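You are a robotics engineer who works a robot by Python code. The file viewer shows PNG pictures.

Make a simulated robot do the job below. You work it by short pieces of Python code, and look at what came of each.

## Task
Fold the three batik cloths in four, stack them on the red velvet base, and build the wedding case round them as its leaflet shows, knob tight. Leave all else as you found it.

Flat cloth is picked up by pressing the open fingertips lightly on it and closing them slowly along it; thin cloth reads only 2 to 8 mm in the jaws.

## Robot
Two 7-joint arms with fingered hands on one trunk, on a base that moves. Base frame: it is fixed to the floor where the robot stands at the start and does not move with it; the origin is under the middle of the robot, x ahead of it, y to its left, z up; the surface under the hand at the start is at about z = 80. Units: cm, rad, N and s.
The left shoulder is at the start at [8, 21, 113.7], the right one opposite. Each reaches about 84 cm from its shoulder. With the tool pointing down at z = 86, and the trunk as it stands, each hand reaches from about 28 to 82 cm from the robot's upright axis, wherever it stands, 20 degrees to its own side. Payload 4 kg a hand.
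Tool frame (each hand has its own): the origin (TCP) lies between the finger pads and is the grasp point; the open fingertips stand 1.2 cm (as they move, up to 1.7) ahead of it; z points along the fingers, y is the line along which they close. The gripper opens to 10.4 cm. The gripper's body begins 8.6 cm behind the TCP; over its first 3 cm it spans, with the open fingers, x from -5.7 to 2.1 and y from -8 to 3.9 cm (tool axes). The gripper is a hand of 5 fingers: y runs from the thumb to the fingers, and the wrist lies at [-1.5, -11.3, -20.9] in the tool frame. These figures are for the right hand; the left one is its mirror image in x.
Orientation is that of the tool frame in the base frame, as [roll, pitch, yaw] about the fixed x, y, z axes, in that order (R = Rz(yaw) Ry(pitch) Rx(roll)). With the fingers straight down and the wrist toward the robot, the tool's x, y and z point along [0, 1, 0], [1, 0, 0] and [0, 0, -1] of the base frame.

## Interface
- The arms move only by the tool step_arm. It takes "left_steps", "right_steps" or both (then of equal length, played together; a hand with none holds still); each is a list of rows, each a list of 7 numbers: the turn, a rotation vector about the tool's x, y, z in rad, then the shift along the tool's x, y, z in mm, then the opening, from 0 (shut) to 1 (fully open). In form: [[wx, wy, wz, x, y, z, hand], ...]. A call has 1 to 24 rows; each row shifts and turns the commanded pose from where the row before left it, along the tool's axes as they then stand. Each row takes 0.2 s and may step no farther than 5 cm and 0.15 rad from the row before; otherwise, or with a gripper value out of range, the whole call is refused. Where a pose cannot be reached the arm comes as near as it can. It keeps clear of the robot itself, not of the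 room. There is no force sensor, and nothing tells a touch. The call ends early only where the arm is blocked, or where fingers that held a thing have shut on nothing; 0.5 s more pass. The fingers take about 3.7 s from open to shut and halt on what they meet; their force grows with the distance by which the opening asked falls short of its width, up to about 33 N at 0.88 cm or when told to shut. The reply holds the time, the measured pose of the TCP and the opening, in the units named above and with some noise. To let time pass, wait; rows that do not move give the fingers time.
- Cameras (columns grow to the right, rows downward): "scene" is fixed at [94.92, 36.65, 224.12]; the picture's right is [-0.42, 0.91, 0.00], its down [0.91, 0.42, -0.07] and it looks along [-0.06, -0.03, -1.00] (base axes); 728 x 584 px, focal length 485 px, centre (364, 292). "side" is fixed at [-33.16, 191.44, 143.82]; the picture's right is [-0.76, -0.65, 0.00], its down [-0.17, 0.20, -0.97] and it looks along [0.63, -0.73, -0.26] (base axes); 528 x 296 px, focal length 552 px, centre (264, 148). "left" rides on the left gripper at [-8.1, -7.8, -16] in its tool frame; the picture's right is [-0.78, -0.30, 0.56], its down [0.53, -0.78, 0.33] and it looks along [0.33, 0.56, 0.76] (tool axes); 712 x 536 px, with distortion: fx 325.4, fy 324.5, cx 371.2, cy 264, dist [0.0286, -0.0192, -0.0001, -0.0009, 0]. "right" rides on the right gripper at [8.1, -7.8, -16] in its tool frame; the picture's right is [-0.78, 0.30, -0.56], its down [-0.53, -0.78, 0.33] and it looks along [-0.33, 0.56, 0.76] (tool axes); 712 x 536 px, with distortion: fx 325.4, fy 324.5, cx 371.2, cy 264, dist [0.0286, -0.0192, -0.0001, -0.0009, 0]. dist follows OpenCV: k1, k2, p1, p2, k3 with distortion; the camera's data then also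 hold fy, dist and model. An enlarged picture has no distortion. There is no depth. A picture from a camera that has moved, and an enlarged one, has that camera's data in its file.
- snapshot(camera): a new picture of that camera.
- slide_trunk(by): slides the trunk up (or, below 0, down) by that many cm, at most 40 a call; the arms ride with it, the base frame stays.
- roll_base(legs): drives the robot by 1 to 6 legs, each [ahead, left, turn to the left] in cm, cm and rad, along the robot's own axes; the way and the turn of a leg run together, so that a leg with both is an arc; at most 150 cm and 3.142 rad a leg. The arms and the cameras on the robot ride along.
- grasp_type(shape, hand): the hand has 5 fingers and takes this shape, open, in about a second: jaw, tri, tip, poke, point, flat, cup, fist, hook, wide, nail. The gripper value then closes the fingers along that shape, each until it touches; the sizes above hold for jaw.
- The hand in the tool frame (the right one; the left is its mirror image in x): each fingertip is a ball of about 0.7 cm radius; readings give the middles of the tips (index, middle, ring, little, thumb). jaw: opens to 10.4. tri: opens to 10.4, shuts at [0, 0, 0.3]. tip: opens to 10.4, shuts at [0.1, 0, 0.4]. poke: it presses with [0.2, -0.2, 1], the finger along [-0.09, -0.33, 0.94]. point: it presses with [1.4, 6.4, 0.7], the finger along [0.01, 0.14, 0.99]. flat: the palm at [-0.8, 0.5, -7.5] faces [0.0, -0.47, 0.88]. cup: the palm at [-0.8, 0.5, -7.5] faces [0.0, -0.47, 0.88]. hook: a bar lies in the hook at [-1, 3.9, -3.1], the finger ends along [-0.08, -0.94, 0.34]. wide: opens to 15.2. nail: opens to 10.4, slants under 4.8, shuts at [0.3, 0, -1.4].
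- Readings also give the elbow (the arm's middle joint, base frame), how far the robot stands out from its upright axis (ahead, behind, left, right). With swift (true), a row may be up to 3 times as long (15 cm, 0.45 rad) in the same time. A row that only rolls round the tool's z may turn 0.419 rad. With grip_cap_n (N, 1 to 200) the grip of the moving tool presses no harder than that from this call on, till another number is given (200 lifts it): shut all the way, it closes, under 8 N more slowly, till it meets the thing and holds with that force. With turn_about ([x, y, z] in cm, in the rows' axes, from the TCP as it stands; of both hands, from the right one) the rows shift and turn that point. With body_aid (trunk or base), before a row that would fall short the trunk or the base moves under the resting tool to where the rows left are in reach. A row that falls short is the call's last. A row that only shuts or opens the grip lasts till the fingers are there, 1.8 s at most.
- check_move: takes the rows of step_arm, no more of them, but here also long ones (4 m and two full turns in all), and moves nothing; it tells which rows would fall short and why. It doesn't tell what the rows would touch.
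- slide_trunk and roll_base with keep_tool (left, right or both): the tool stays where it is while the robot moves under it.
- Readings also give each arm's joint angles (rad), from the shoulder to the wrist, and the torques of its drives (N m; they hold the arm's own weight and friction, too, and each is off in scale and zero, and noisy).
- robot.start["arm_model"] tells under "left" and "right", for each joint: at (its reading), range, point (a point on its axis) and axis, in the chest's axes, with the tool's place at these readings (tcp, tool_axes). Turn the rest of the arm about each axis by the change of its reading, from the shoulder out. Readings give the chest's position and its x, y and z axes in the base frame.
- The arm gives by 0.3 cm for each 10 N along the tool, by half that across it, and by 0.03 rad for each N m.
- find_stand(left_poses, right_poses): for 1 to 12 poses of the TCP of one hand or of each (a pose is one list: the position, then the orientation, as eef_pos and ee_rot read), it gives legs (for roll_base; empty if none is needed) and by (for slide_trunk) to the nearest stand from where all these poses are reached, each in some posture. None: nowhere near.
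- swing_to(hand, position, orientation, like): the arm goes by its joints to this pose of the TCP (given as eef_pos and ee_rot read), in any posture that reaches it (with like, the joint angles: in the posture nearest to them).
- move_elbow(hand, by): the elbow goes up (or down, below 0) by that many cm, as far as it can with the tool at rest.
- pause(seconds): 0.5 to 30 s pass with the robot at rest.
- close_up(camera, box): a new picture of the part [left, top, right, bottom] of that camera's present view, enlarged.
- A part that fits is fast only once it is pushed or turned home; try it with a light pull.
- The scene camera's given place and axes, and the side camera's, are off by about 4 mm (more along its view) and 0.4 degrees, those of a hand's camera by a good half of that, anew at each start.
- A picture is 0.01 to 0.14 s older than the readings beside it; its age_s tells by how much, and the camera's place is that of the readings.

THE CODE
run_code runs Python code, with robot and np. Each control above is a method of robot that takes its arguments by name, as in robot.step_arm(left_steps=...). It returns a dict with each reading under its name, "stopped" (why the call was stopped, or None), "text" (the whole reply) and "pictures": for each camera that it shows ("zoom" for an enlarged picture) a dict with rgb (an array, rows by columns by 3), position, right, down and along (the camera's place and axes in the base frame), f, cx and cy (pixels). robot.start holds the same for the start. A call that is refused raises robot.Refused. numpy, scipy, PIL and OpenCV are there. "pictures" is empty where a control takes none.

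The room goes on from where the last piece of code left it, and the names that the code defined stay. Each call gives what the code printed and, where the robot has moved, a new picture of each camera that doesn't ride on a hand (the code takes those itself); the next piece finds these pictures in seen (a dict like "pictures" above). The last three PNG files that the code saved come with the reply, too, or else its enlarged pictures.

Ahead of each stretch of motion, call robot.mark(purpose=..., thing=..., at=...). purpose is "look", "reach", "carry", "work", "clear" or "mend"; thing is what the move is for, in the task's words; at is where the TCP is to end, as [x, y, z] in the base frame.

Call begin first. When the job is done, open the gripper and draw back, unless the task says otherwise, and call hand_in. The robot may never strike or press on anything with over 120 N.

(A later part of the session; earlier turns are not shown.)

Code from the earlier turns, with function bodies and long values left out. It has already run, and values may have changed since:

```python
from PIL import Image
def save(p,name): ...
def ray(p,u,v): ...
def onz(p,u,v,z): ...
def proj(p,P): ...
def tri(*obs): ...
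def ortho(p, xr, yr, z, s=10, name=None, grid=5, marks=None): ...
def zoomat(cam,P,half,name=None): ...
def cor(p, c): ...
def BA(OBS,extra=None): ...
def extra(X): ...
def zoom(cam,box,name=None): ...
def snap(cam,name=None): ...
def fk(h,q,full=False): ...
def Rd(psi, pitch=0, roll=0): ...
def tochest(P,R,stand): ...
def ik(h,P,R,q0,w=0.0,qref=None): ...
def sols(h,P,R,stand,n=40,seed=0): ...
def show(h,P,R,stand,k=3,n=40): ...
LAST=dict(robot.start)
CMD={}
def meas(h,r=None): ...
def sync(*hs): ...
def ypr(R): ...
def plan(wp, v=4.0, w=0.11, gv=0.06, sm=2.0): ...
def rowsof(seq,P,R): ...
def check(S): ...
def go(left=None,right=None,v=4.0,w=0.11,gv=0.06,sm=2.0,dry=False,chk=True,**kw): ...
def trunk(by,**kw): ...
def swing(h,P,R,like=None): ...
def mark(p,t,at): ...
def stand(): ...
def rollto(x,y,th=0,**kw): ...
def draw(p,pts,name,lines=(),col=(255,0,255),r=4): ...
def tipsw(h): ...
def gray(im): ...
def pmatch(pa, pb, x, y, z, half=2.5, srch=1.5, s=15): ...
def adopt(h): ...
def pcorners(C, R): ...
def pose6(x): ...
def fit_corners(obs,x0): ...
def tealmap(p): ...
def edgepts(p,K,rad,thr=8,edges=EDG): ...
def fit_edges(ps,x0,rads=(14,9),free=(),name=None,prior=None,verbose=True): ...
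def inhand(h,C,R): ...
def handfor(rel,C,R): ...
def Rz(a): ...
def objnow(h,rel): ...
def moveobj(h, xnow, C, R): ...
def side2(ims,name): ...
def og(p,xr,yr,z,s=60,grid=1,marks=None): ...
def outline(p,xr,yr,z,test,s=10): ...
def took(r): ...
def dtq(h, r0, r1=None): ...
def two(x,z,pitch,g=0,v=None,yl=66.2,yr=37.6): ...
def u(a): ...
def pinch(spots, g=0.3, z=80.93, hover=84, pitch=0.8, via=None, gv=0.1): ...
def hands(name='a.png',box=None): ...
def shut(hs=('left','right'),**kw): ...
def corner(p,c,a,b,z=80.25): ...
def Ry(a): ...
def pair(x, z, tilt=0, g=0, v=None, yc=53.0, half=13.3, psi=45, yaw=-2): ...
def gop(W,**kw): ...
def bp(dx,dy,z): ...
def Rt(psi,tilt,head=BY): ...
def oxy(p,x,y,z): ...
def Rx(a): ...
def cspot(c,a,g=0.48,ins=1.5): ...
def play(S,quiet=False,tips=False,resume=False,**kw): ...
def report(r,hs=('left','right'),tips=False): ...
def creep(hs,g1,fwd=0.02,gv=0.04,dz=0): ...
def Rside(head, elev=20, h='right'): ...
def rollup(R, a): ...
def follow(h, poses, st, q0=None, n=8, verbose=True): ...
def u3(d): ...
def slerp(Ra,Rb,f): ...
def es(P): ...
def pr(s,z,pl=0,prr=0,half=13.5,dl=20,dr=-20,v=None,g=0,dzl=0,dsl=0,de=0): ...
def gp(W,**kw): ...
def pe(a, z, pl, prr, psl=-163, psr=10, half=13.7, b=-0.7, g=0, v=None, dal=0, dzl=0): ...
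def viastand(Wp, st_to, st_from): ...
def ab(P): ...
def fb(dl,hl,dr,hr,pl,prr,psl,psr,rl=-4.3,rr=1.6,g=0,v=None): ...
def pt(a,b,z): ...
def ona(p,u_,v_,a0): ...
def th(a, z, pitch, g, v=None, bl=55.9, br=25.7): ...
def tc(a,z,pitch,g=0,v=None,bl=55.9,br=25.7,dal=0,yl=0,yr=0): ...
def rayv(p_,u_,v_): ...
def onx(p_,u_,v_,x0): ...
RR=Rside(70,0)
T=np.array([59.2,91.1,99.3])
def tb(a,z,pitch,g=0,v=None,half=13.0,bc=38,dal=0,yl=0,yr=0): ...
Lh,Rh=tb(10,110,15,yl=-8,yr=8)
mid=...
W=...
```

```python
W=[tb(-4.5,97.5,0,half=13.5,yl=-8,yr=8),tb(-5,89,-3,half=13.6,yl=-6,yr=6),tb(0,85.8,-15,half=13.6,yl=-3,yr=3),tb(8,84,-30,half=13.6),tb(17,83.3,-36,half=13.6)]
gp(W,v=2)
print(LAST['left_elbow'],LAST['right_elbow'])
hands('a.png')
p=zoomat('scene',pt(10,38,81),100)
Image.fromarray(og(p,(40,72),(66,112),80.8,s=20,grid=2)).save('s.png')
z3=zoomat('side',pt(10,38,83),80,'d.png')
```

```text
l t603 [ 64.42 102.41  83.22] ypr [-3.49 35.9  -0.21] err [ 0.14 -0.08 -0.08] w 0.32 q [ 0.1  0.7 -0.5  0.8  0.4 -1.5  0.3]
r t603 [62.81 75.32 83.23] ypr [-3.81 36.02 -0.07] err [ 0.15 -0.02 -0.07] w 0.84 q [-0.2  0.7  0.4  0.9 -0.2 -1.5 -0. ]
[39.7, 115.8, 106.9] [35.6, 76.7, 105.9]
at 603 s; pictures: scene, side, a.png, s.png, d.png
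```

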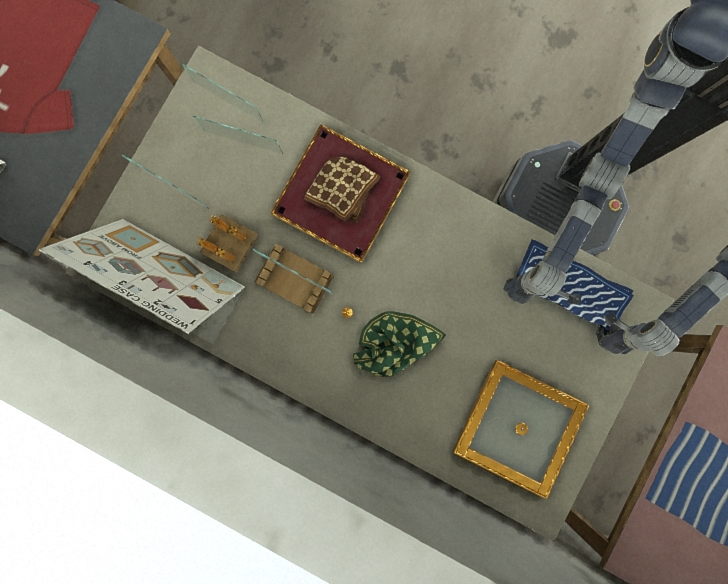

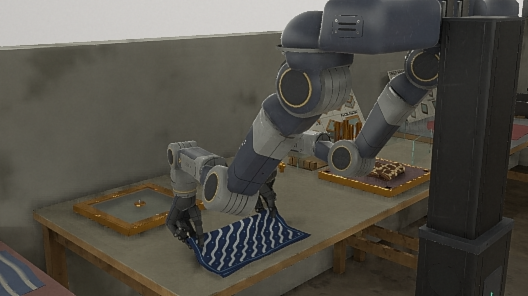

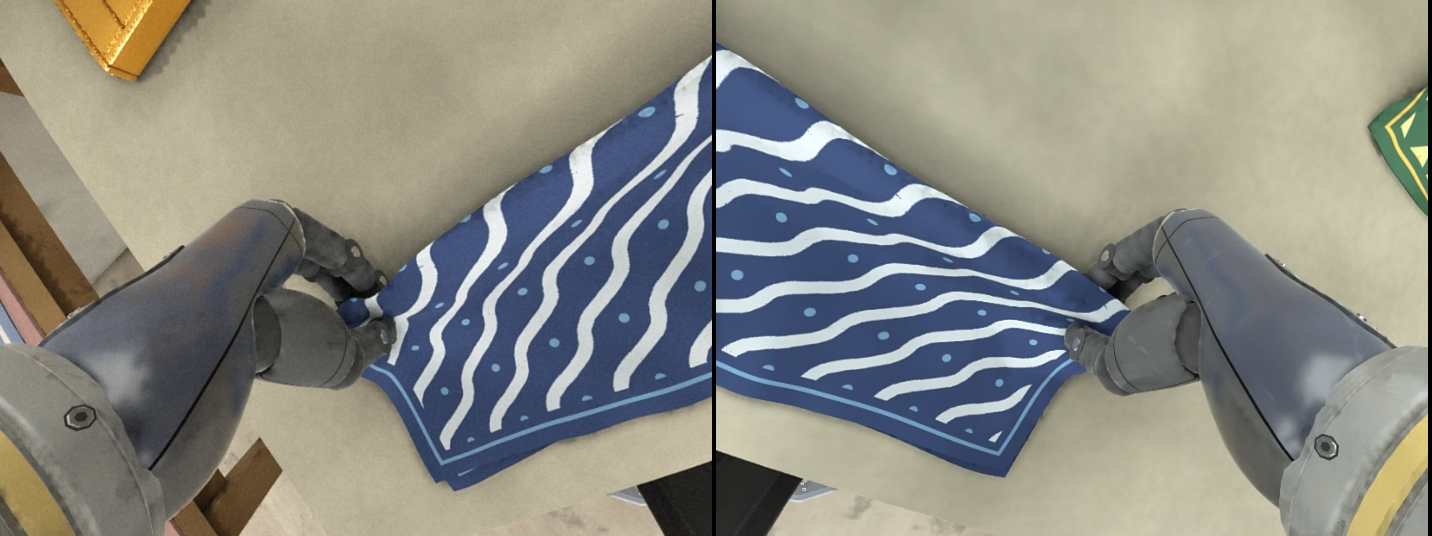

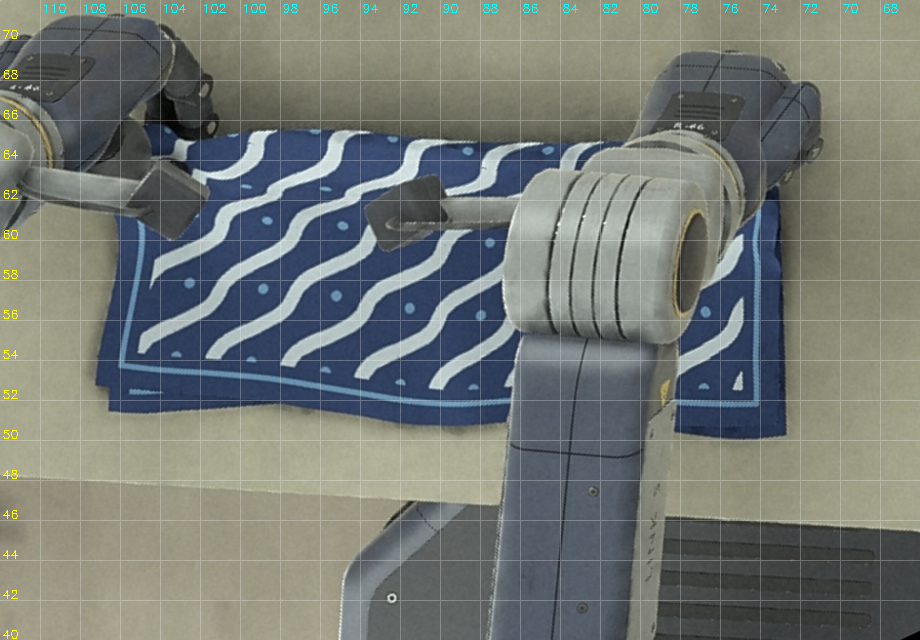

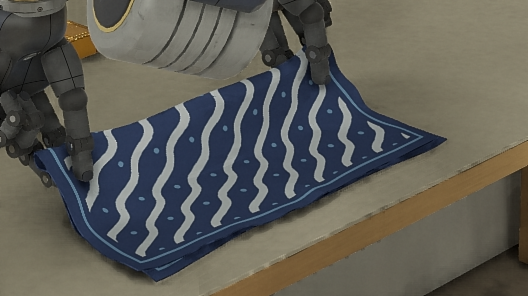

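```python
mark('clear','blue batik cloth',list(np.round(tb(24,83,0)[1][0],1)))
gp([tb(17.2,82.9,-33,g=0.2,v=0.3,half=13.6)],gv=0.055)
gp([tb(20.5,82.9,-27,g=0.22,v=1.2,half=15.5),tb(23,83.3,-20,g=0.25,v=1.2,half=18)])
p=zoomat('scene',pt(10,38,81),100)
Image.fromarray(og(p,(40,76),(66,112),80.8,s=20,grid=2)).save('s.png')
z3=zoomat('side',pt(10,38,83),80,'d.png')
hands('a.png')
```

```text
l t606 [ 64.54 102.4   82.85] ypr [-3.46 33.21 -0.07] err [ 0.06 -0.08 -0.05] w 2.08 q [ 0.1  0.7 -0.6  0.9  0.3 -1.5  0.4]
r t606 [62.93 75.26 82.81] ypr [-3.73 33.09  0.07] err [ 0.07 -0.07 -0.09] w 1.92 q [-0.3  0.7  0.4  0.9 -0.2 -1.5 -0. ]
l t608 [ 70.64 106.47  83.17] ypr [-3.59 20.09 -0.31] err [ 0.11 -0.06 -0.13] w 2.6 q [ 0.2  0.7 -0.6  0.9  0.3 -1.2  0.3]
r t608 [68.43 70.54 83.2 ] ypr [-3.61 20.09  0.12] err [ 0.05 -0.05 -0.1 ] w 2.44 q [-0.2  0.7  0.4  0.9 -0.2 -1.3 -0.1]
at 608 s; pictures: scene, side, s.png, d.png, a.png
```

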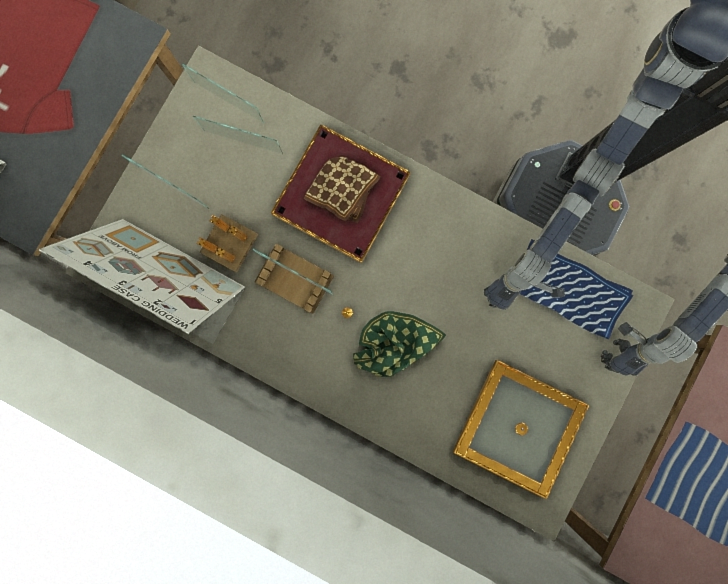

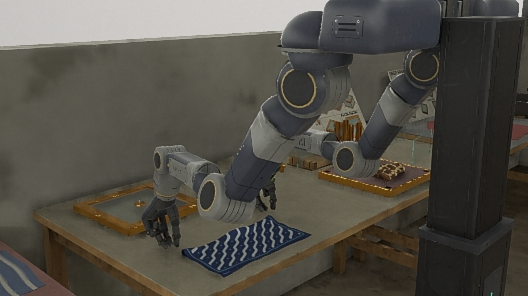

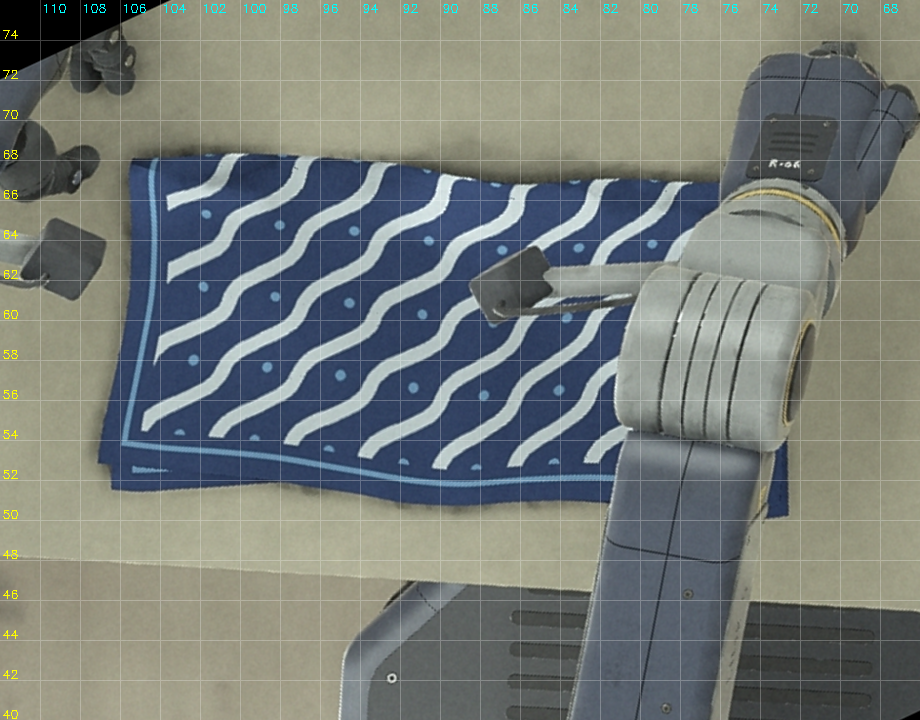

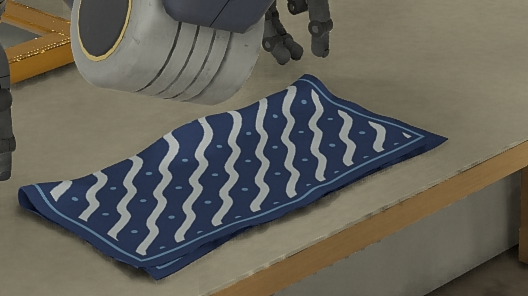

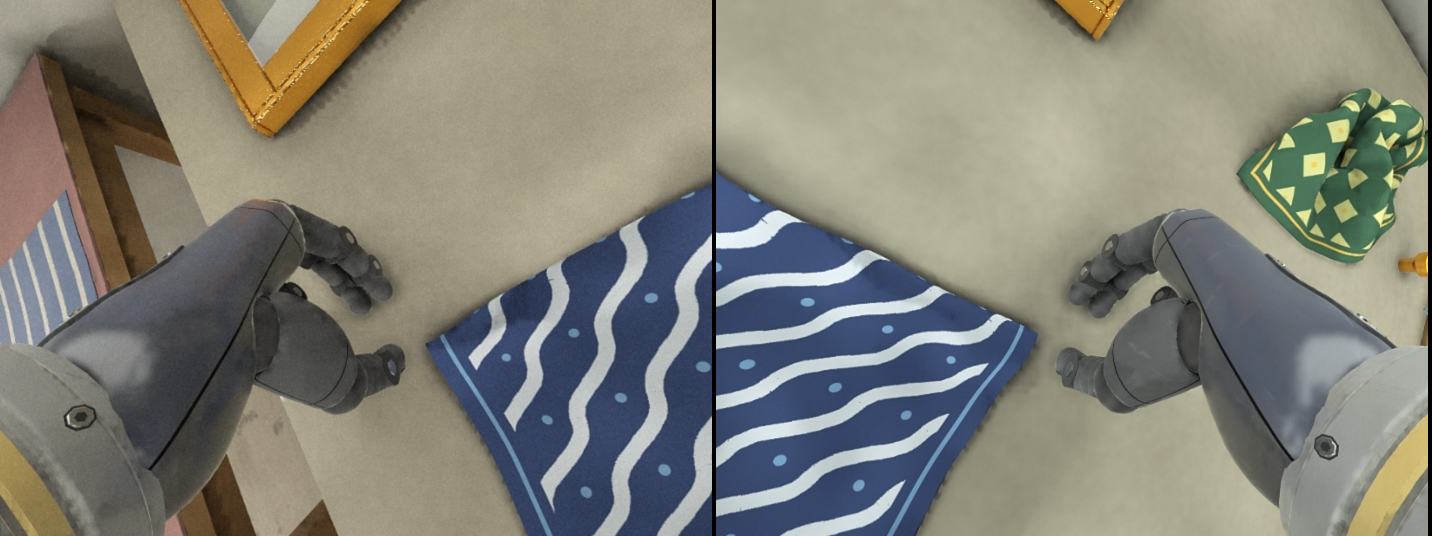

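```python
def thp(P,psi,pitch=25,g=0.3,v=None):
    R_=Rd(psi,pitch); tt=np.array([0,-(0.72+5.2*g),0.28])
    return (np.array(P,float)-R_@tt,R_,g)+(() if v is None else (v,))
def turnpath(C0,ax0,C1,ax1,half,psl,psr,zc,n=6,v=1.5):
    W=[]
    for k in range(n+1):
        f=k/n; ax=ax0+(ax1-ax0)*f; C=C0+(C1-C0)*min(1,f*1.8)
        W.append((thp(C+half*u3(ax)+[0,0,zc],psl[0]+(psl[1]-psl[0])*f,v=v),thp(C-half*u3(ax)+[0,0,zc],psr[0]+(psr[1]-psr[0])*f,v=v)))
    return W
C0=np.array([59.3,89.3,0]); C1=pt(19.5,37,0)
Wt=turnpath(C0,87.3,C1,176.6,9.5,(-40,0),(25,85),80.9)
endW=turnpath(pt(11.7,37,0),176.6,pt(11.7,37,0),176.6,9.5,(0,0),(85,85),80.9,n=1,v=1.2)[0]
up=lambda w_,dz,v=2.5: tuple((x_[0]+[0,0,dz],x_[1],x_[2],v) for x_ in w_)
pre=[tb(22,88,-10,g=0.3,half=17,v=2.5),up(Wt[0],5),up(Wt[0],1.3),up(Wt[0],0,0.5)]
for i,h in enumerate(('left','right')): follow(h,[p_[i][:2] for p_ in pre+Wt[2::2]+[endW]],stand())
gp([tuple(x_[:3]+(5,) for x_ in w_) for w_ in pre+Wt[1:]+[endW]],w=0.15,dry=True)
```

```text
l [ 69.5 105.6  88. ] err 0.00 margin 0.72 (j6) [ 0.3  0.6 -0.6  1.3  0.2 -1.3  0.3]
l [61.2 97.5 87.1] err 0.00 margin 0.99 (j4) [ 0.6 -0.  -0.7  1.6  0.8 -0.7 -1. ]
l [61.2 97.5 83.4] err 0.00 margin 1.11 (j2) [ 0.6 -0.  -0.6  1.4  0.9 -0.6 -1.1]
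l [61.2 97.5 82.1] err 0.00 margin 1.12 (j2) [ 0.6 -0.  -0.6  1.4  1.  -0.6 -1.2]
l [60.7 96.  82.1] err 0.00 margin 1.01 (j2) [ 0.6 -0.1 -0.8  1.5  0.5 -0.3 -0.7]
l [59.8 92.5 82.1] err 0.00 margin 0.67 (j2) [ 1.2 -0.5 -1.2  1.4 -0.2 -0.2 -0.3]
l [58.4 88.3 82.1] err 0.00 margin 0.22 (j2) [ 1.4 -0.9 -1.   1.3 -0.4  0.2 -0.5]
l [50.6 88.8 82.1] err 0.00 margin 0.16 (j2) [ 1.2 -1.  -0.8  1.4 -0.4  0.3 -0.5]
r [67.4 71.7 88. ] err 0.00 margin 0.72 (j6) [-0.2  0.5  0.4  1.3 -0.1 -1.3 -0.1]
r [60.6 80.6 87.1] err 0.00 margin 0.95 (j4) [-0.4 -0.1  0.3  1.6  0.8 -0.6 -0.9]
r [60.6 80.6 83.4] err 0.00 margin 1.06 (j2) [-0.4 -0.1  0.3  1.5  0.9 -0.5 -1. ]
r [60.6 80.6 82.1] err 0.00 margin 1.07 (j2) [-0.4 -0.1  0.3  1.4  1.  -0.5 -1.1]
r [69.  81.3 82.1] err 0.00 margin 0.93 (j4) [-0.2  0.4  0.4  1.   1.  -1.  -1.6]
r [74.7 84.3 82.1] err 4.61 margin 0.00 (j4) [ 0.1  1.   0.4  0.   0.9 -1.  -2. ]
r [75.6 89.1 82.1] err 29.08 margin 0.00 (j4) [ 0.   1.4  0.2  0.   1.  -1.1 -2.3]
r [67.8 89.6 82.1] err 0.00 margin 0.05 (j4) [-0.   0.9  0.1  0.1  1.  -1.3 -2.1]
19 rows right hand would fall short: row 15, 16 (row 15: joint 4 at its end (1 is at the shoulder); short by 2.1 cm and 0.14 rad; another posture of the arm reaches the last pose; with body_aid the robot looks for a place from which the rows are in reach)
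left fingertips at the last pose, as now bent (base frame): [[52.6, 87.9, 82.5], [52.6, 89.6, 82.5], [47.7, 91.2, 86.7], [47.2, 92.3, 87.2], [49.0, 88.8, 80.9]]
right fingertips at the last pose, as now bent (base frame): [[67.3, 91.6, 82.6], [68.9, 91.5, 82.6], [70.1, 86.4, 86.8], [71.2, 85.9, 87.3], [67.8, 87.8, 80.9]]
at 608 s; pictures: scene, side
```

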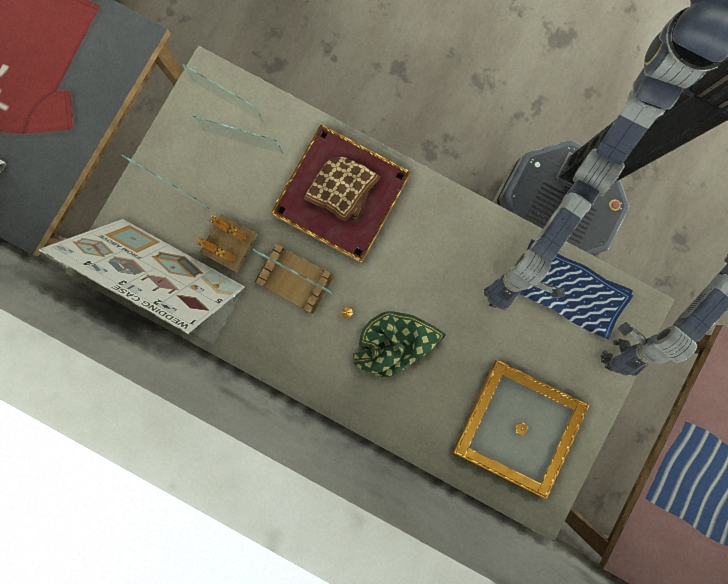

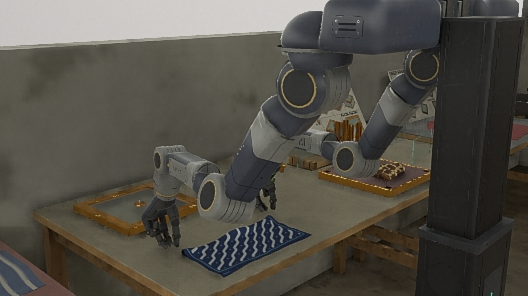

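```python
def turnpath(C0,ax0,C1,ax1,half,psl,psr,zc,n=6,v=1.5,pl=14,prr=25):
    W=[]
    for k in range(n+1):
        f=k/n; ax=ax0+(ax1-ax0)*f; C=C0+(C1-C0)*min(1,f*1.8)
        W.append((thp(C+half*u3(ax)+[0,0,zc],psl[0]+(psl[1]-psl[0])*f,pl,v=v),thp(C-half*u3(ax)+[0,0,zc],psr[0]+(psr[1]-psr[0])*f,prr,v=v)))
    return W
C1=pt(19.3,40,0)
Wt=turnpath(C0,87.3,C1,176.6,9.5,(-50,-15),(25,72),80.9)
endW=turnpath(pt(11.7,40,0),176.6,pt(11.7,40,0),176.6,9.5,(-15,-15),(72,72),80.9,n=1,v=1.2)[0]
st=stand(); st2=st[:3]+(121,)
for i,h in enumerate(('left','right')): 
    o=follow(h,[p_[i][:2] for p_ in [up(Wt[0],14)]],st)
    follow(h,[p_[i][:2] for p_ in Wt[::2]+[endW]],st2,q0=o[-1][0])
```

```text
l [61.1 97.1 95.7] err 0.00 margin 0.82 (j6) [ 0.5  0.3 -0.7  1.7  0.7 -1.2 -0.6]
l [61.1 97.1 81.7] err 0.00 margin 0.94 (j4) [ 0.5  0.2 -0.7  1.6  0.7 -1.1 -0.7]
l [60.6 97.3 81.7] err 0.00 margin 0.85 (j4) [ 0.5  0.1 -0.7  1.7  0.4 -1.  -0.5]
l [59.8 95.  81.7] err 0.00 margin 0.81 (j4) [ 0.4  0.  -0.7  1.8  0.1 -0.9 -0. ]
l [58.5 90.8 81.7] err 0.00 margin 0.85 (j4) [ 0.2  0.1 -0.9  1.7 -0.4 -1.   0.6]
l [50.9 91.2 81.7] err 0.00 margin 0.68 (j4) [ 0.2 -0.2 -0.9  1.9 -0.6 -1.   0.5]
r [60.6 80.6 96.1] err 0.00 margin 0.69 (j4) [-0.4 -0.   0.4  1.9  0.6 -0.9 -0.6]
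r [60.6 80.6 82.1] err 0.00 margin 0.82 (j4) [-0.4 -0.1  0.3  1.7  0.7 -0.7 -0.7]
r [69.1 83.  82.1] err 0.00 margin 0.98 (j6) [-0.3  0.3  0.4  1.3  0.8 -1.  -1.1]
r [74.9 87.2 82.1] err 0.00 margin 0.79 (j4) [-0.2  0.7  0.3  0.8  0.9 -1.1 -1.4]
r [76.  92.1 82.1] err 0.00 margin 0.29 (j4) [-0.1  1.   0.3  0.3  0.9 -1.2 -1.7]
r [68.4 92.5 82.1] err 0.00 margin 0.67 (j6) [-0.2  0.6  0.3  0.9  0.9 -1.3 -1.5]
at 608 s; pictures: none, as the robot has not moved
```

```python
mark('work','blue batik cloth',list(np.round(endW[1][0],1)))
gp([tb(22,89,-10,g=0.3,half=17,v=2.5),up(Wt[0],14.2,3)])
trunk(-9)
gp([up(Wt[0],1.3),up(Wt[0],0,0.5)],dry=True)
gp([up(Wt[0],1.3),up(Wt[0],0,0.5)],tips=True)
gp(Wt[1:],w=0.08)
p=zoomat('scene',pt(18,40,81),100)
Image.fromarray(og(p,(42,88),(68,112),80.8,s=18,grid=2)).save('s.png')
hands('a.png')
```

```text
l t611 [61.19 97.1  95.91] ypr [-50.11 -14.3    0.18] err [ 0.06 -0.05 -0.01] w 3.2 q [ 0.5  0.3 -0.7  1.7  0.7 -1.2 -0.6]
r t611 [60.73 80.58 96.26] ypr [ 24.71 -25.19   0.  ] err [ 0.11 -0.05 -0.06] w 2.84 q [-0.3 -0.   0.3  1.9  0.6 -0.9 -0.6]
chest [11.72, 94.11, 121.1] None
7 rows every row is in reach
left fingertips at the last pose, as now bent (base frame): [[62.1, 94.9, 81.8], [63.4, 96.0, 81.8], [61.8, 100.4, 86.8], [62.4, 101.3, 87.4], [59.8, 98.8, 80.8]]
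right fingertips at the last pose, as now bent (base frame): [[62.3, 82.3, 82.6], [63.0, 80.8, 82.6], [59.0, 77.1, 86.7], [59.2, 76.0, 87.3], [58.9, 79.8, 80.8]]
l t614 [61.13 97.2  81.83] ypr [-49.99 -14.19   0.18] err [0.   0.05 0.11] w 3.2 q [ 0.5  0.2 -0.7  1.6  0.7 -1.1 -0.7]
   tips [-0.78, 2.33, 0.42] [0.93, 2.29, 0.41] [0.1, -2.31, 0.24]
r t614 [60.62 80.65 82.26] ypr [ 25.11 -25.13   0.13] err [0.   0.02 0.14] w 2.92 q [-0.4 -0.1  0.4  1.7  0.7 -0.7 -0.7]
   tips [0.82, 2.16, 0.43] [-0.79, 2.22, 0.35] [-0.08, -2.16, 0.28]
l t618 [58.55 90.92 81.88] ypr [-14.71 -13.9    0.  ] err [0.08 0.13 0.16] w 3.28 q [ 0.2  0.1 -0.9  1.7 -0.4 -1.   0.6]
r t618 [76.15 91.93 82.41] ypr [ 71.8  -24.61  -0.13] err [ 0.18 -0.14  0.29] w 2.88 q [-0.1  1.   0.3  0.3  0.9 -1.2 -1.7]
at 618 s; pictures: scene, side, s.png, a.png
```

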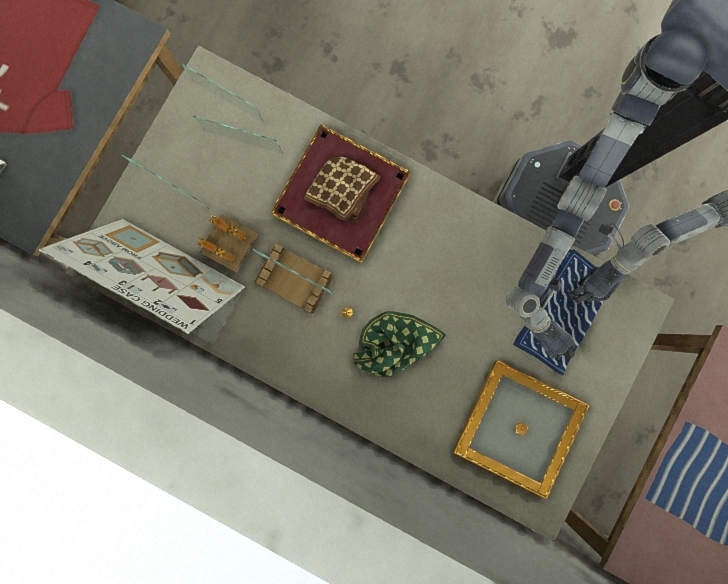

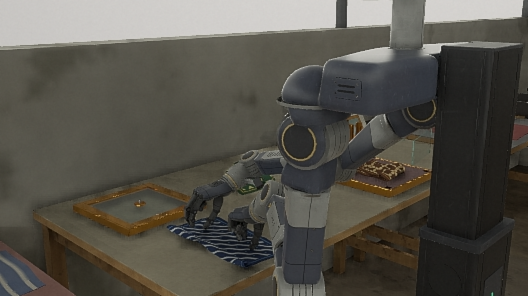

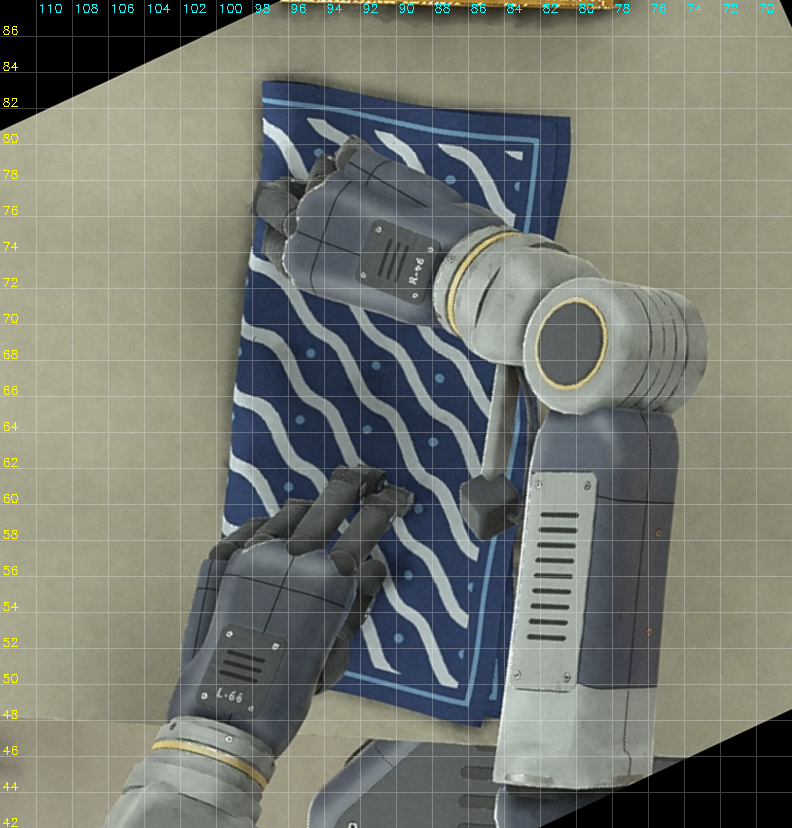

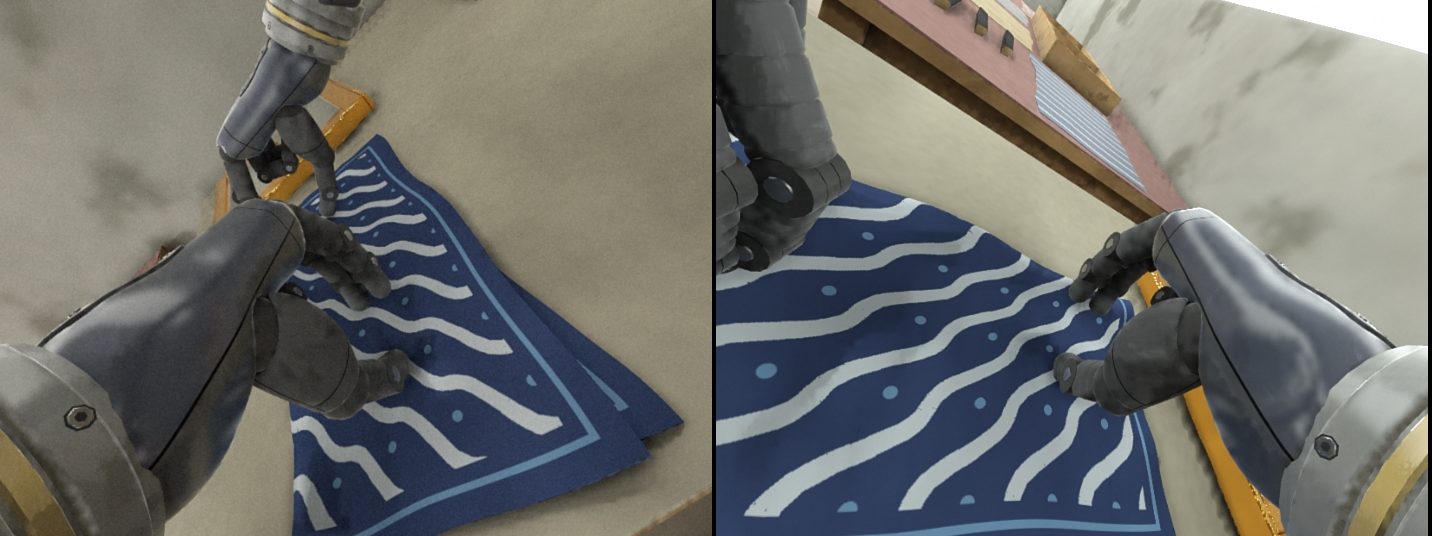

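```python
endW=turnpath(pt(11.7,40,0),180.6,pt(11.7,40,0),180.6,9.5,(-15,-15),(72,72),80.9,n=1,v=1.2)[0]
gp([endW])
mark('reach','blue batik cloth',list(np.round(pt(-2.5,34,80.3),1)))
W=[up(endW,4,1.5),((pt(3,50,92),Rd(-22,35),0.5,2.5),(pt(5,29,92),Rd(18,35),0.5,2.5))]
gp(W)
rollto(-15,94.5,-3.3)
trunk(-10)
print(stand(),ab(meas('left')[0]),ab(meas('right')[0]),LAST['left_elbow'],LAST['right_elbow'])
hands('a.png')
p=zoomat('scene',pt(12,40,81),100)
Image.fromarray(og(p,(38,82),(72,110),80.8,s=18,grid=2)).save('s.png')
z3=zoomat('side',pt(0,40,79),50,'d.png')
```

```text
l t620 [51.   90.6  81.87] ypr [-14.68 -14.01  -0.12] err [0.13 0.02 0.15] w 3.2 q [ 0.2 -0.2 -0.9  1.9 -0.6 -1.   0.6]
r t620 [68.6  93.14 82.37] ypr [ 71.77 -24.79  -0.19] err [ 0.2  -0.04  0.25] w 2.96 q [-0.2  0.6  0.3  0.9  0.9 -1.3 -1.5]
l t624 [ 50.25 101.81  91.84] ypr [-22.1  -34.93   0.  ] err [ 0.04  0.08 -0.16] w 5.12 q [-0.2 -0.6 -0.   2.3  0.2 -0.4 -0.2]
r t624 [50.97 80.65 91.85] ypr [ 18.17 -34.98   0.21] err [ 0.02 -0.   -0.15] w 5.12 q [-0.2 -0.5  0.1  2.2  0.5 -0.5 -0.5]
base [-15.63  94.55  -3.06 121.1 ] None
chest [-15.27, 94.55, 111.11] None
(-15.57, 94.55, np.float64(-3.0552473287060846), 111.11) [-23.8  49.   81.9] [-21.7  27.9  81.9] [-24.2, 120.5, 87.6] [-24.8, 70.4, 86.0]
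at 629 s; pictures: scene, side, a.png, s.png, d.png
```

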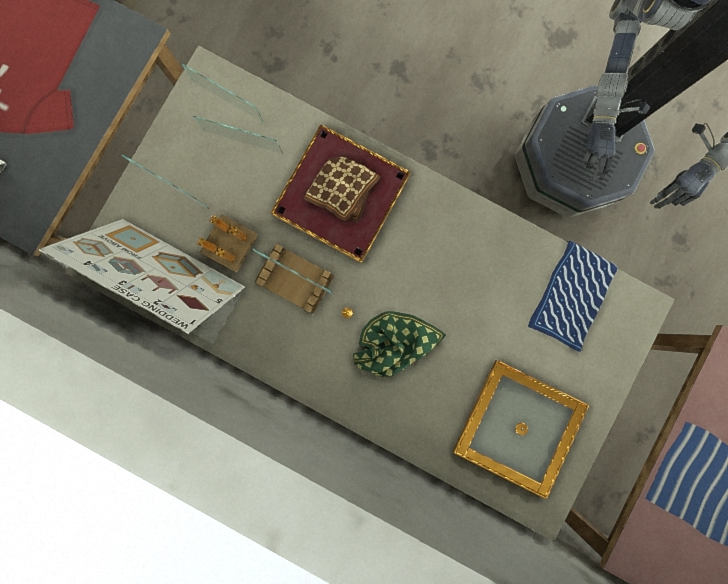

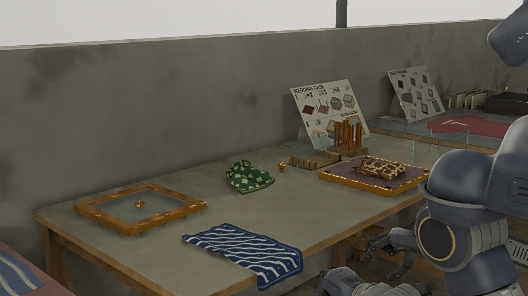

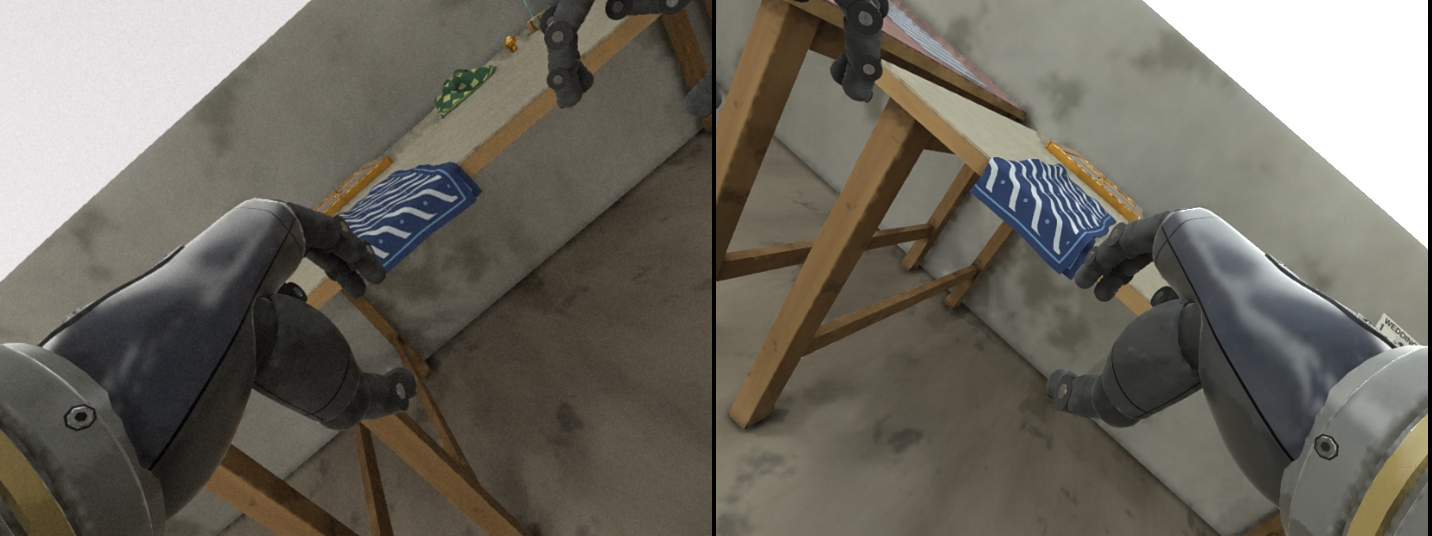

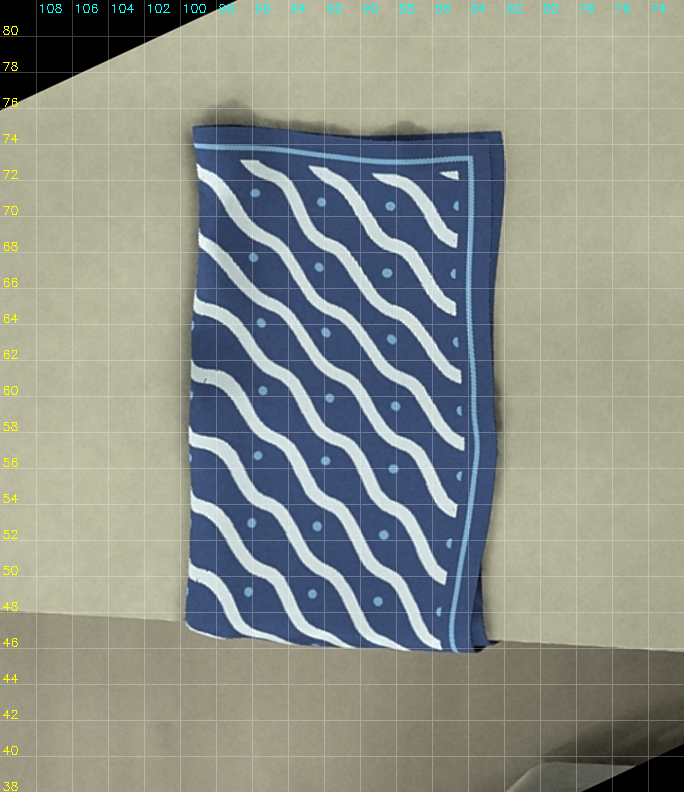

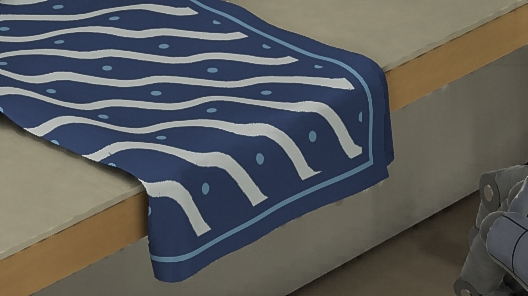

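```python
print(stand(), meas('left'), meas('right'))
ps=snap('scene','s.png'); pd=snap('side','d.png'); hands('a.png')
```

```text
(-15.57, 94.55, np.float64(-3.0552473287060846), 111.11) (array([ 23.36, 102.32,  81.94]), array([[ 0.37,  0.76,  0.53],
       [ 0.93, -0.31, -0.21],
       [ 0.  ,  0.57, -0.82]])) (array([24.25, 81.12, 81.86]), array([[-0.31,  0.78,  0.54],
       [ 0.95,  0.26,  0.17],
       [-0.  ,  0.57, -0.82]]))
at 629 s; pictures: s.png, d.png, a.png
```

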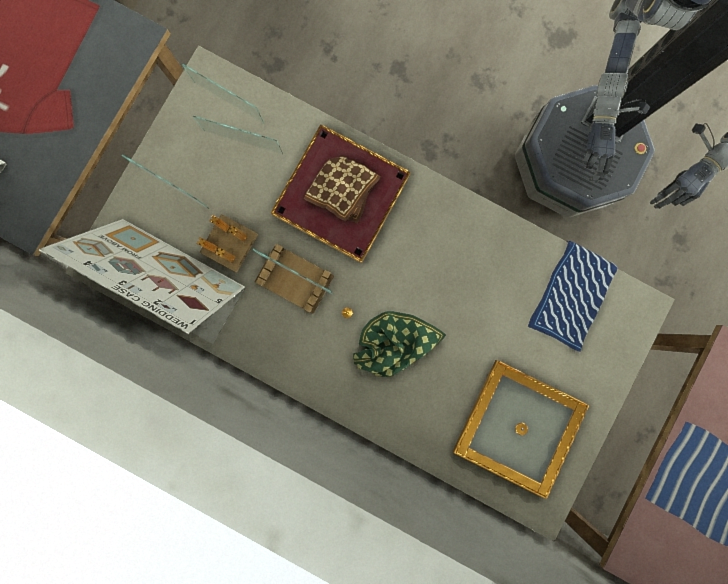

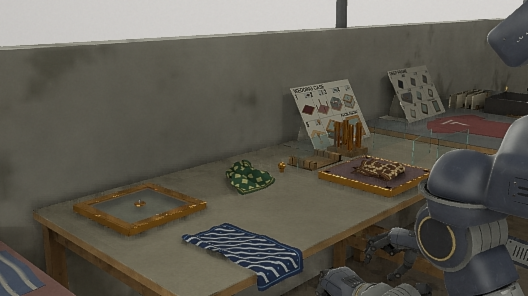

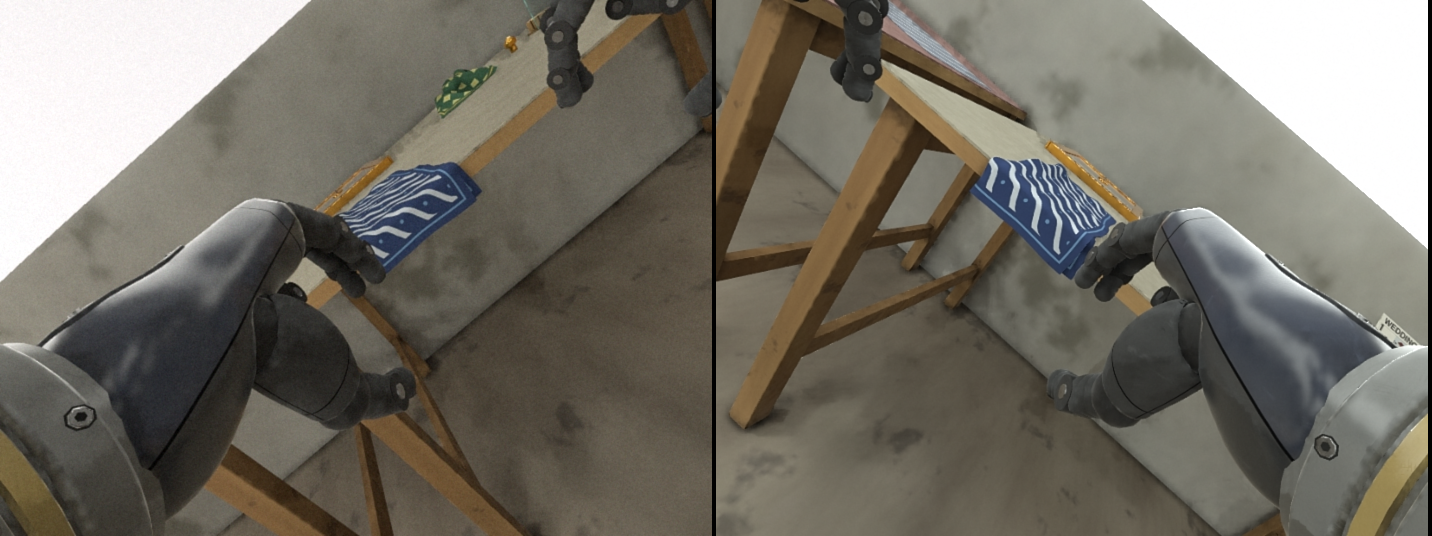

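```python
zl=zoom('left',[320,130,520,290],'l.png'); zr=zoom('right',[230,130,430,290],'r.png'); zd=zoom('side',[170,200,330,296],'d.png')
print(zl['rgb'].shape, zr['rgb'].shape, zd['rgb'].shape)
```

```text
(539, 712, 3) (539, 712, 3) (296, 528, 3)
at 629 s; pictures: l.png, r.png, d.png
```

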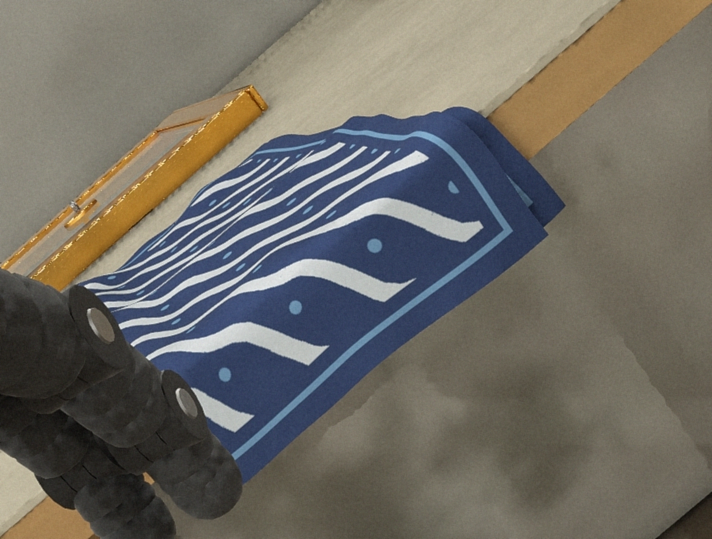

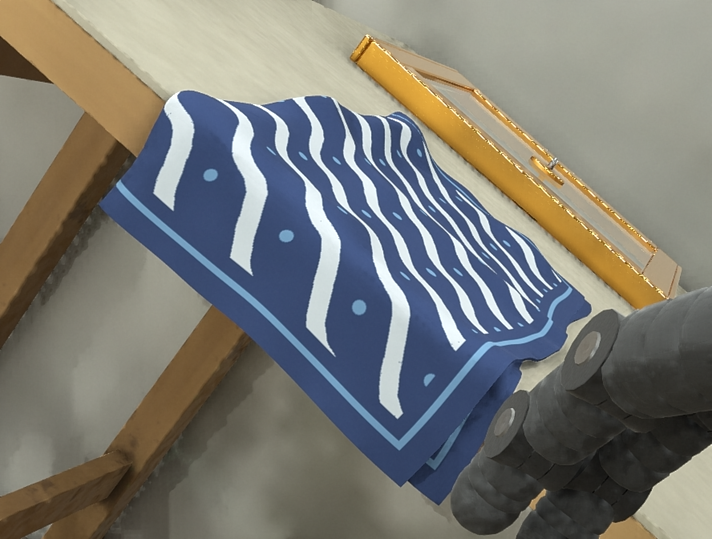

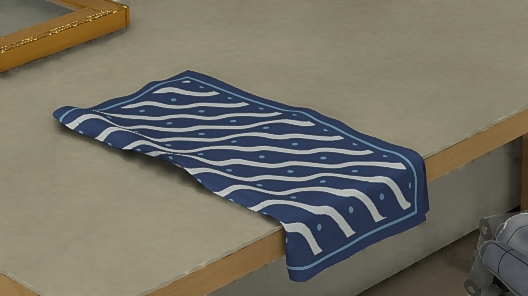

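```python
def sh(n,o):
    X,e_=tri(*o); print(n,np.round(X,2),np.round(ab(X),2),e_); return X
sh('top corner',[(zl,548,236),(zr,402,486),(zd,425,221)])
sh('inner corner',[(zl,565,205),(zr,440,505)])
sh('light corner',[(zl,511,232),(zr,400,447),(zd,416,211)])
sh('dot1',[(zl,374,246),(zr,359,307)])
sh('dot2',[(zl,295,307),(zr,286,236)])
sh('dot3',[(zl,225,375),(zr,210,175)])
sh('fold corner',[(zr,101,205),(zd,291,279)])
sh('w1',[(zl,480,237),(zr,402,413)])
sh('w2',[(zl,413,281),(zr,334,355)])
sh('w3',[(zl,328,347),(zr,252,273)])
sh('w4',[(zl,250,416),(zr,173,209)])
```

```text
top corner [45.19 83.96 74.85] [-1.  32.  74.8] [0.06, 0.16, 0.1]
inner corner [46.16 82.32 74.96] [ 0.1 30.4 75. ] [0.06, 0.06]
light corner [45.43 84.94 75.95] [-0.8 33.  76. ] [0.13, 0.1, 0.04]
dot1 [46.07 89.41 78.92] [-0.4 37.4 78.9] [0.06, 0.06]
dot2 [46.35 93.17 79.11] [-0.3 41.2 79.1] [0.05, 0.05]
dot3 [46.73 96.87 78.85] [-0.2 44.9 78.9] [0.08, 0.08]
fold corner [46.74 99.58 75.29] [-0.3 47.6 75.3] [0.08, 0.08]
w1 [46.53 85.72 76.44] [ 0.3 33.8 76.4] [0.29, 0.29]
w2 [45.99 89.03 76.87] [-0.5 37.1 76.9] [0.07, 0.07]
w3 [45.77 93.25 77.27] [-0.9 41.3 77.3] [0.11, 0.11]
w4 [46.41 97.17 77.02] [-0.5 45.2 77. ] [0.06, 0.06]
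at 629 s; pictures: none, as the robot has not moved
```

```python
def ts(a,z,pitch,g,v=None,bl=45.5,br=34.1,ro=22):
    tt=np.array([0,-(0.72+5.2*g),0.28]); exx=(g,) if v is None else (g,v)
    RL=Rd(-3.4,pitch,-ro); RR=Rd(-3.4,pitch,ro)
    return (pt(a,bl,z)-RL@tt,RL)+exx,(pt(a,br,z)-RR@tt,RR)+exx
def tr(a,z,pitch,g=0,v=None,bl=45.5,br=34.1,ro=22):
    exx=(g,) if v is None else (g,v)
    return (pt(a,bl,z),Rd(-3.4,pitch,-ro))+exx,(pt(a,br,z),Rd(-3.4,pitch,ro))+exx
W1=[ts(-6,73.3,88,.70)]
W2=[ts(1.7,73.4,88,.70,2),ts(1.6,74.8,88,.68,.6),ts(0,75.7,88,.63,.8),ts(-1.3,76.7,86,.53,.8),ts(-2,78,84,.42,.8)]
W3=[ts(-2.5,79.6,80,0,.5)]
W4=[tr(0,84.3,62),tr(3,87.2,50),tr(6.5,92,45)]
st=stand()
for i,h in enumerate(['left','right']):
    follow(h,[w_[i][:2] for w_ in W1+W2+W3+W4],st)
print(gp(W1+W2,dry=True))
print(LAST['left_elbow'] if 'left_elbow' in LAST else [k for k in LAST])
```

```text
l [40.9 97.9 77.7] err 0.00 margin 0.75 (j6) [-0.9  0.3  1.1  0.8 -0.6  1.3  0.4]
l [48.5 97.4 77.8] err 0.00 margin 0.41 (j4) [-0.4  0.5  1.   0.4 -0.9  1.4  0.3]
l [48.4 97.4 79.1] err 0.00 margin 0.52 (j4) [-0.5  0.5  1.   0.6 -0.9  1.3  0.4]
l [46.8 97.5 79.7] err 0.00 margin 0.66 (j4) [-0.6  0.5  1.   0.7 -0.8  1.3  0.4]
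l [45.6 97.6 80.2] err 0.00 margin 0.80 (j4) [-0.7  0.4  1.   0.8 -0.8  1.2  0.5]
l [45.  97.6 80.9] err 0.00 margin 0.92 (j4) [-0.8  0.3  1.1  1.  -0.7  1.1  0.5]
l [44.3 97.7 80.4] err 0.00 margin 0.92 (j1) [-0.9  0.3  1.1  1.  -0.7  0.9  0.5]
l [46.9 97.4 84.3] err 0.00 margin 1.04 (j1) [-0.8  0.2  0.8  1.4 -1.1  0.3  1.1]
l [49.9 97.2 87.2] err 0.00 margin 0.50 (j5) [-0.7  0.4  0.7  1.5 -2.4  0.4  2.4]
l [53.4 97.  92. ] err 0.00 margin 0.16 (j5) [-0.7  0.6  0.8  1.5 -2.7  0.6  2.6]
r [40.2 86.3 77.7] err 5.10 margin 0.00 (j1) [-1.9 -0.1  1.5  1.1  0.1  1.2  0. ]
r [47.8 85.8 77.8] err 22.50 margin 0.00 (j1) [-1.9 -0.3  1.5  1.   0.5  1.2 -0.2]
r [47.7 85.8 79.1] err 21.19 margin 0.00 (j1) [-1.9 -0.3  1.5  1.   0.5  1.2 -0.1]
r [46.1 85.9 79.7] err 17.13 margin 0.00 (j1) [-1.9 -0.3  1.5  1.   0.4  1.1 -0.1]
r [44.9 86.  80.2] err 12.83 margin 0.00 (j1) [-1.9 -0.2  1.6  1.1  0.3  1.  -0. ]
r [44.3 86.1 80.9] err 12.40 margin 0.00 (j1) [-1.9 -0.2  1.6  1.1  0.2  1.   0. ]
r [43.6 86.1 80.4] err 11.98 margin 0.00 (j1) [-1.9 -0.1  1.7  1.2  0.1  0.9  0.1]
r [46.3 86.  84.3] err 22.04 margin 0.00 (j1) [-1.9 -0.1  2.   1.6  0.1  0.2  0.2]
r [49.3 85.9 87.2] err 25.01 margin 0.00 (j1) [-1.9 -0.6  1.6  1.6 -0.8 -0.4  1.6]
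r [52.8 85.7 92. ] err 28.34 margin 0.00 (j1) [-1.9 -0.9  1.6  1.7 -0.3 -0.7  1.5]
23 rows every row is in reach
left fingertips at the last pose, as now bent (base frame): [[45.4, 96.6, 84.2], [46.1, 98.2, 84.1], [41.1, 102.3, 80.6], [41.0, 103.6, 80.5], [45.0, 97.5, 77.5]]
right fingertips at the last pose, as now bent (base frame): [[44.7, 87.1, 84.2], [45.3, 85.5, 84.2], [39.9, 82.0, 80.7], [39.5, 80.7, 80.6], [44.2, 86.2, 77.6]]
True
[-24.2, 120.5, 87.6]
at 629 s; pictures: scene, side
```

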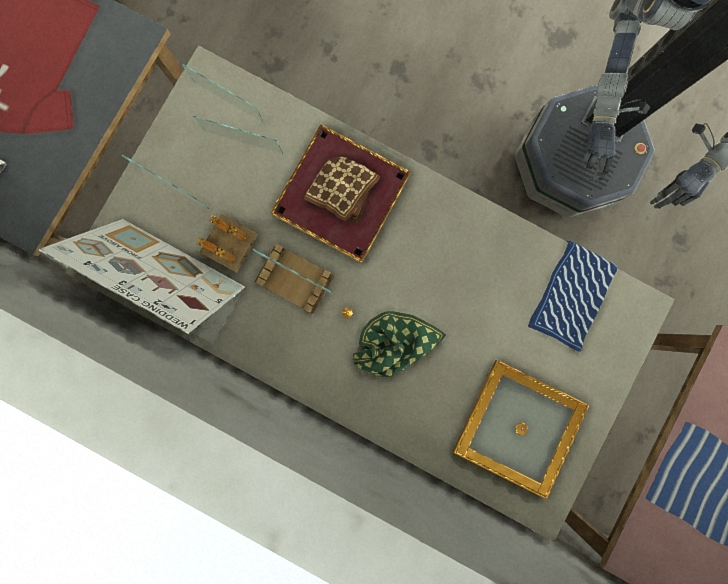

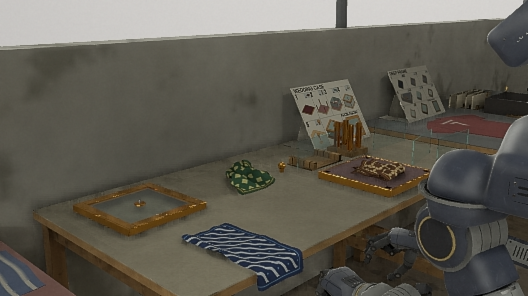

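```python
mark('reach','blue batik cloth',(W3[0][0][0]+W3[0][1][0])/2)
gp(W1+W2,sm=0.5,tips=True)
hands('a.png'); zd=zoom('side',[170,200,330,296],'d.png')
print(LAST['left_elbow'],LAST['right_elbow'],np.round(LAST['left_joint angles'],2),np.round(LAST['right_joint angles'],2))
```

```text
l t634 [45.12 97.7  80.83] ypr [ -1.58 -83.91 -23.91] err [ 0.12  0.06 -0.09] w 4.4 q [-0.8  0.3  0.9  1.  -0.6  1.   0.5]
   tips [-0.92, 2.92, 0.31] [0.87, 2.89, 0.46] [-0.05, -2.77, 0.28]
r t634 [44.39 86.09 80.87] ypr [ -2.37 -83.91  21.  ] err [ 0.08  0.04 -0.05] w 4.32 q [-0.9  0.3  1.1  1.  -0.7  1.   0.4]
   tips [0.95, 2.89, 0.41] [-0.89, 2.96, 0.39] [-0.06, -2.9, 0.32]
[-2.6, 108.8, 81.9] [-4.2, 80.5, 82.2] [-0.78  0.28  0.91  0.97 -0.61  1.03  0.45] [-0.9   0.31  1.06  0.97 -0.66  1.03  0.44]
at 634 s; pictures: scene, side, a.png, d.png
```

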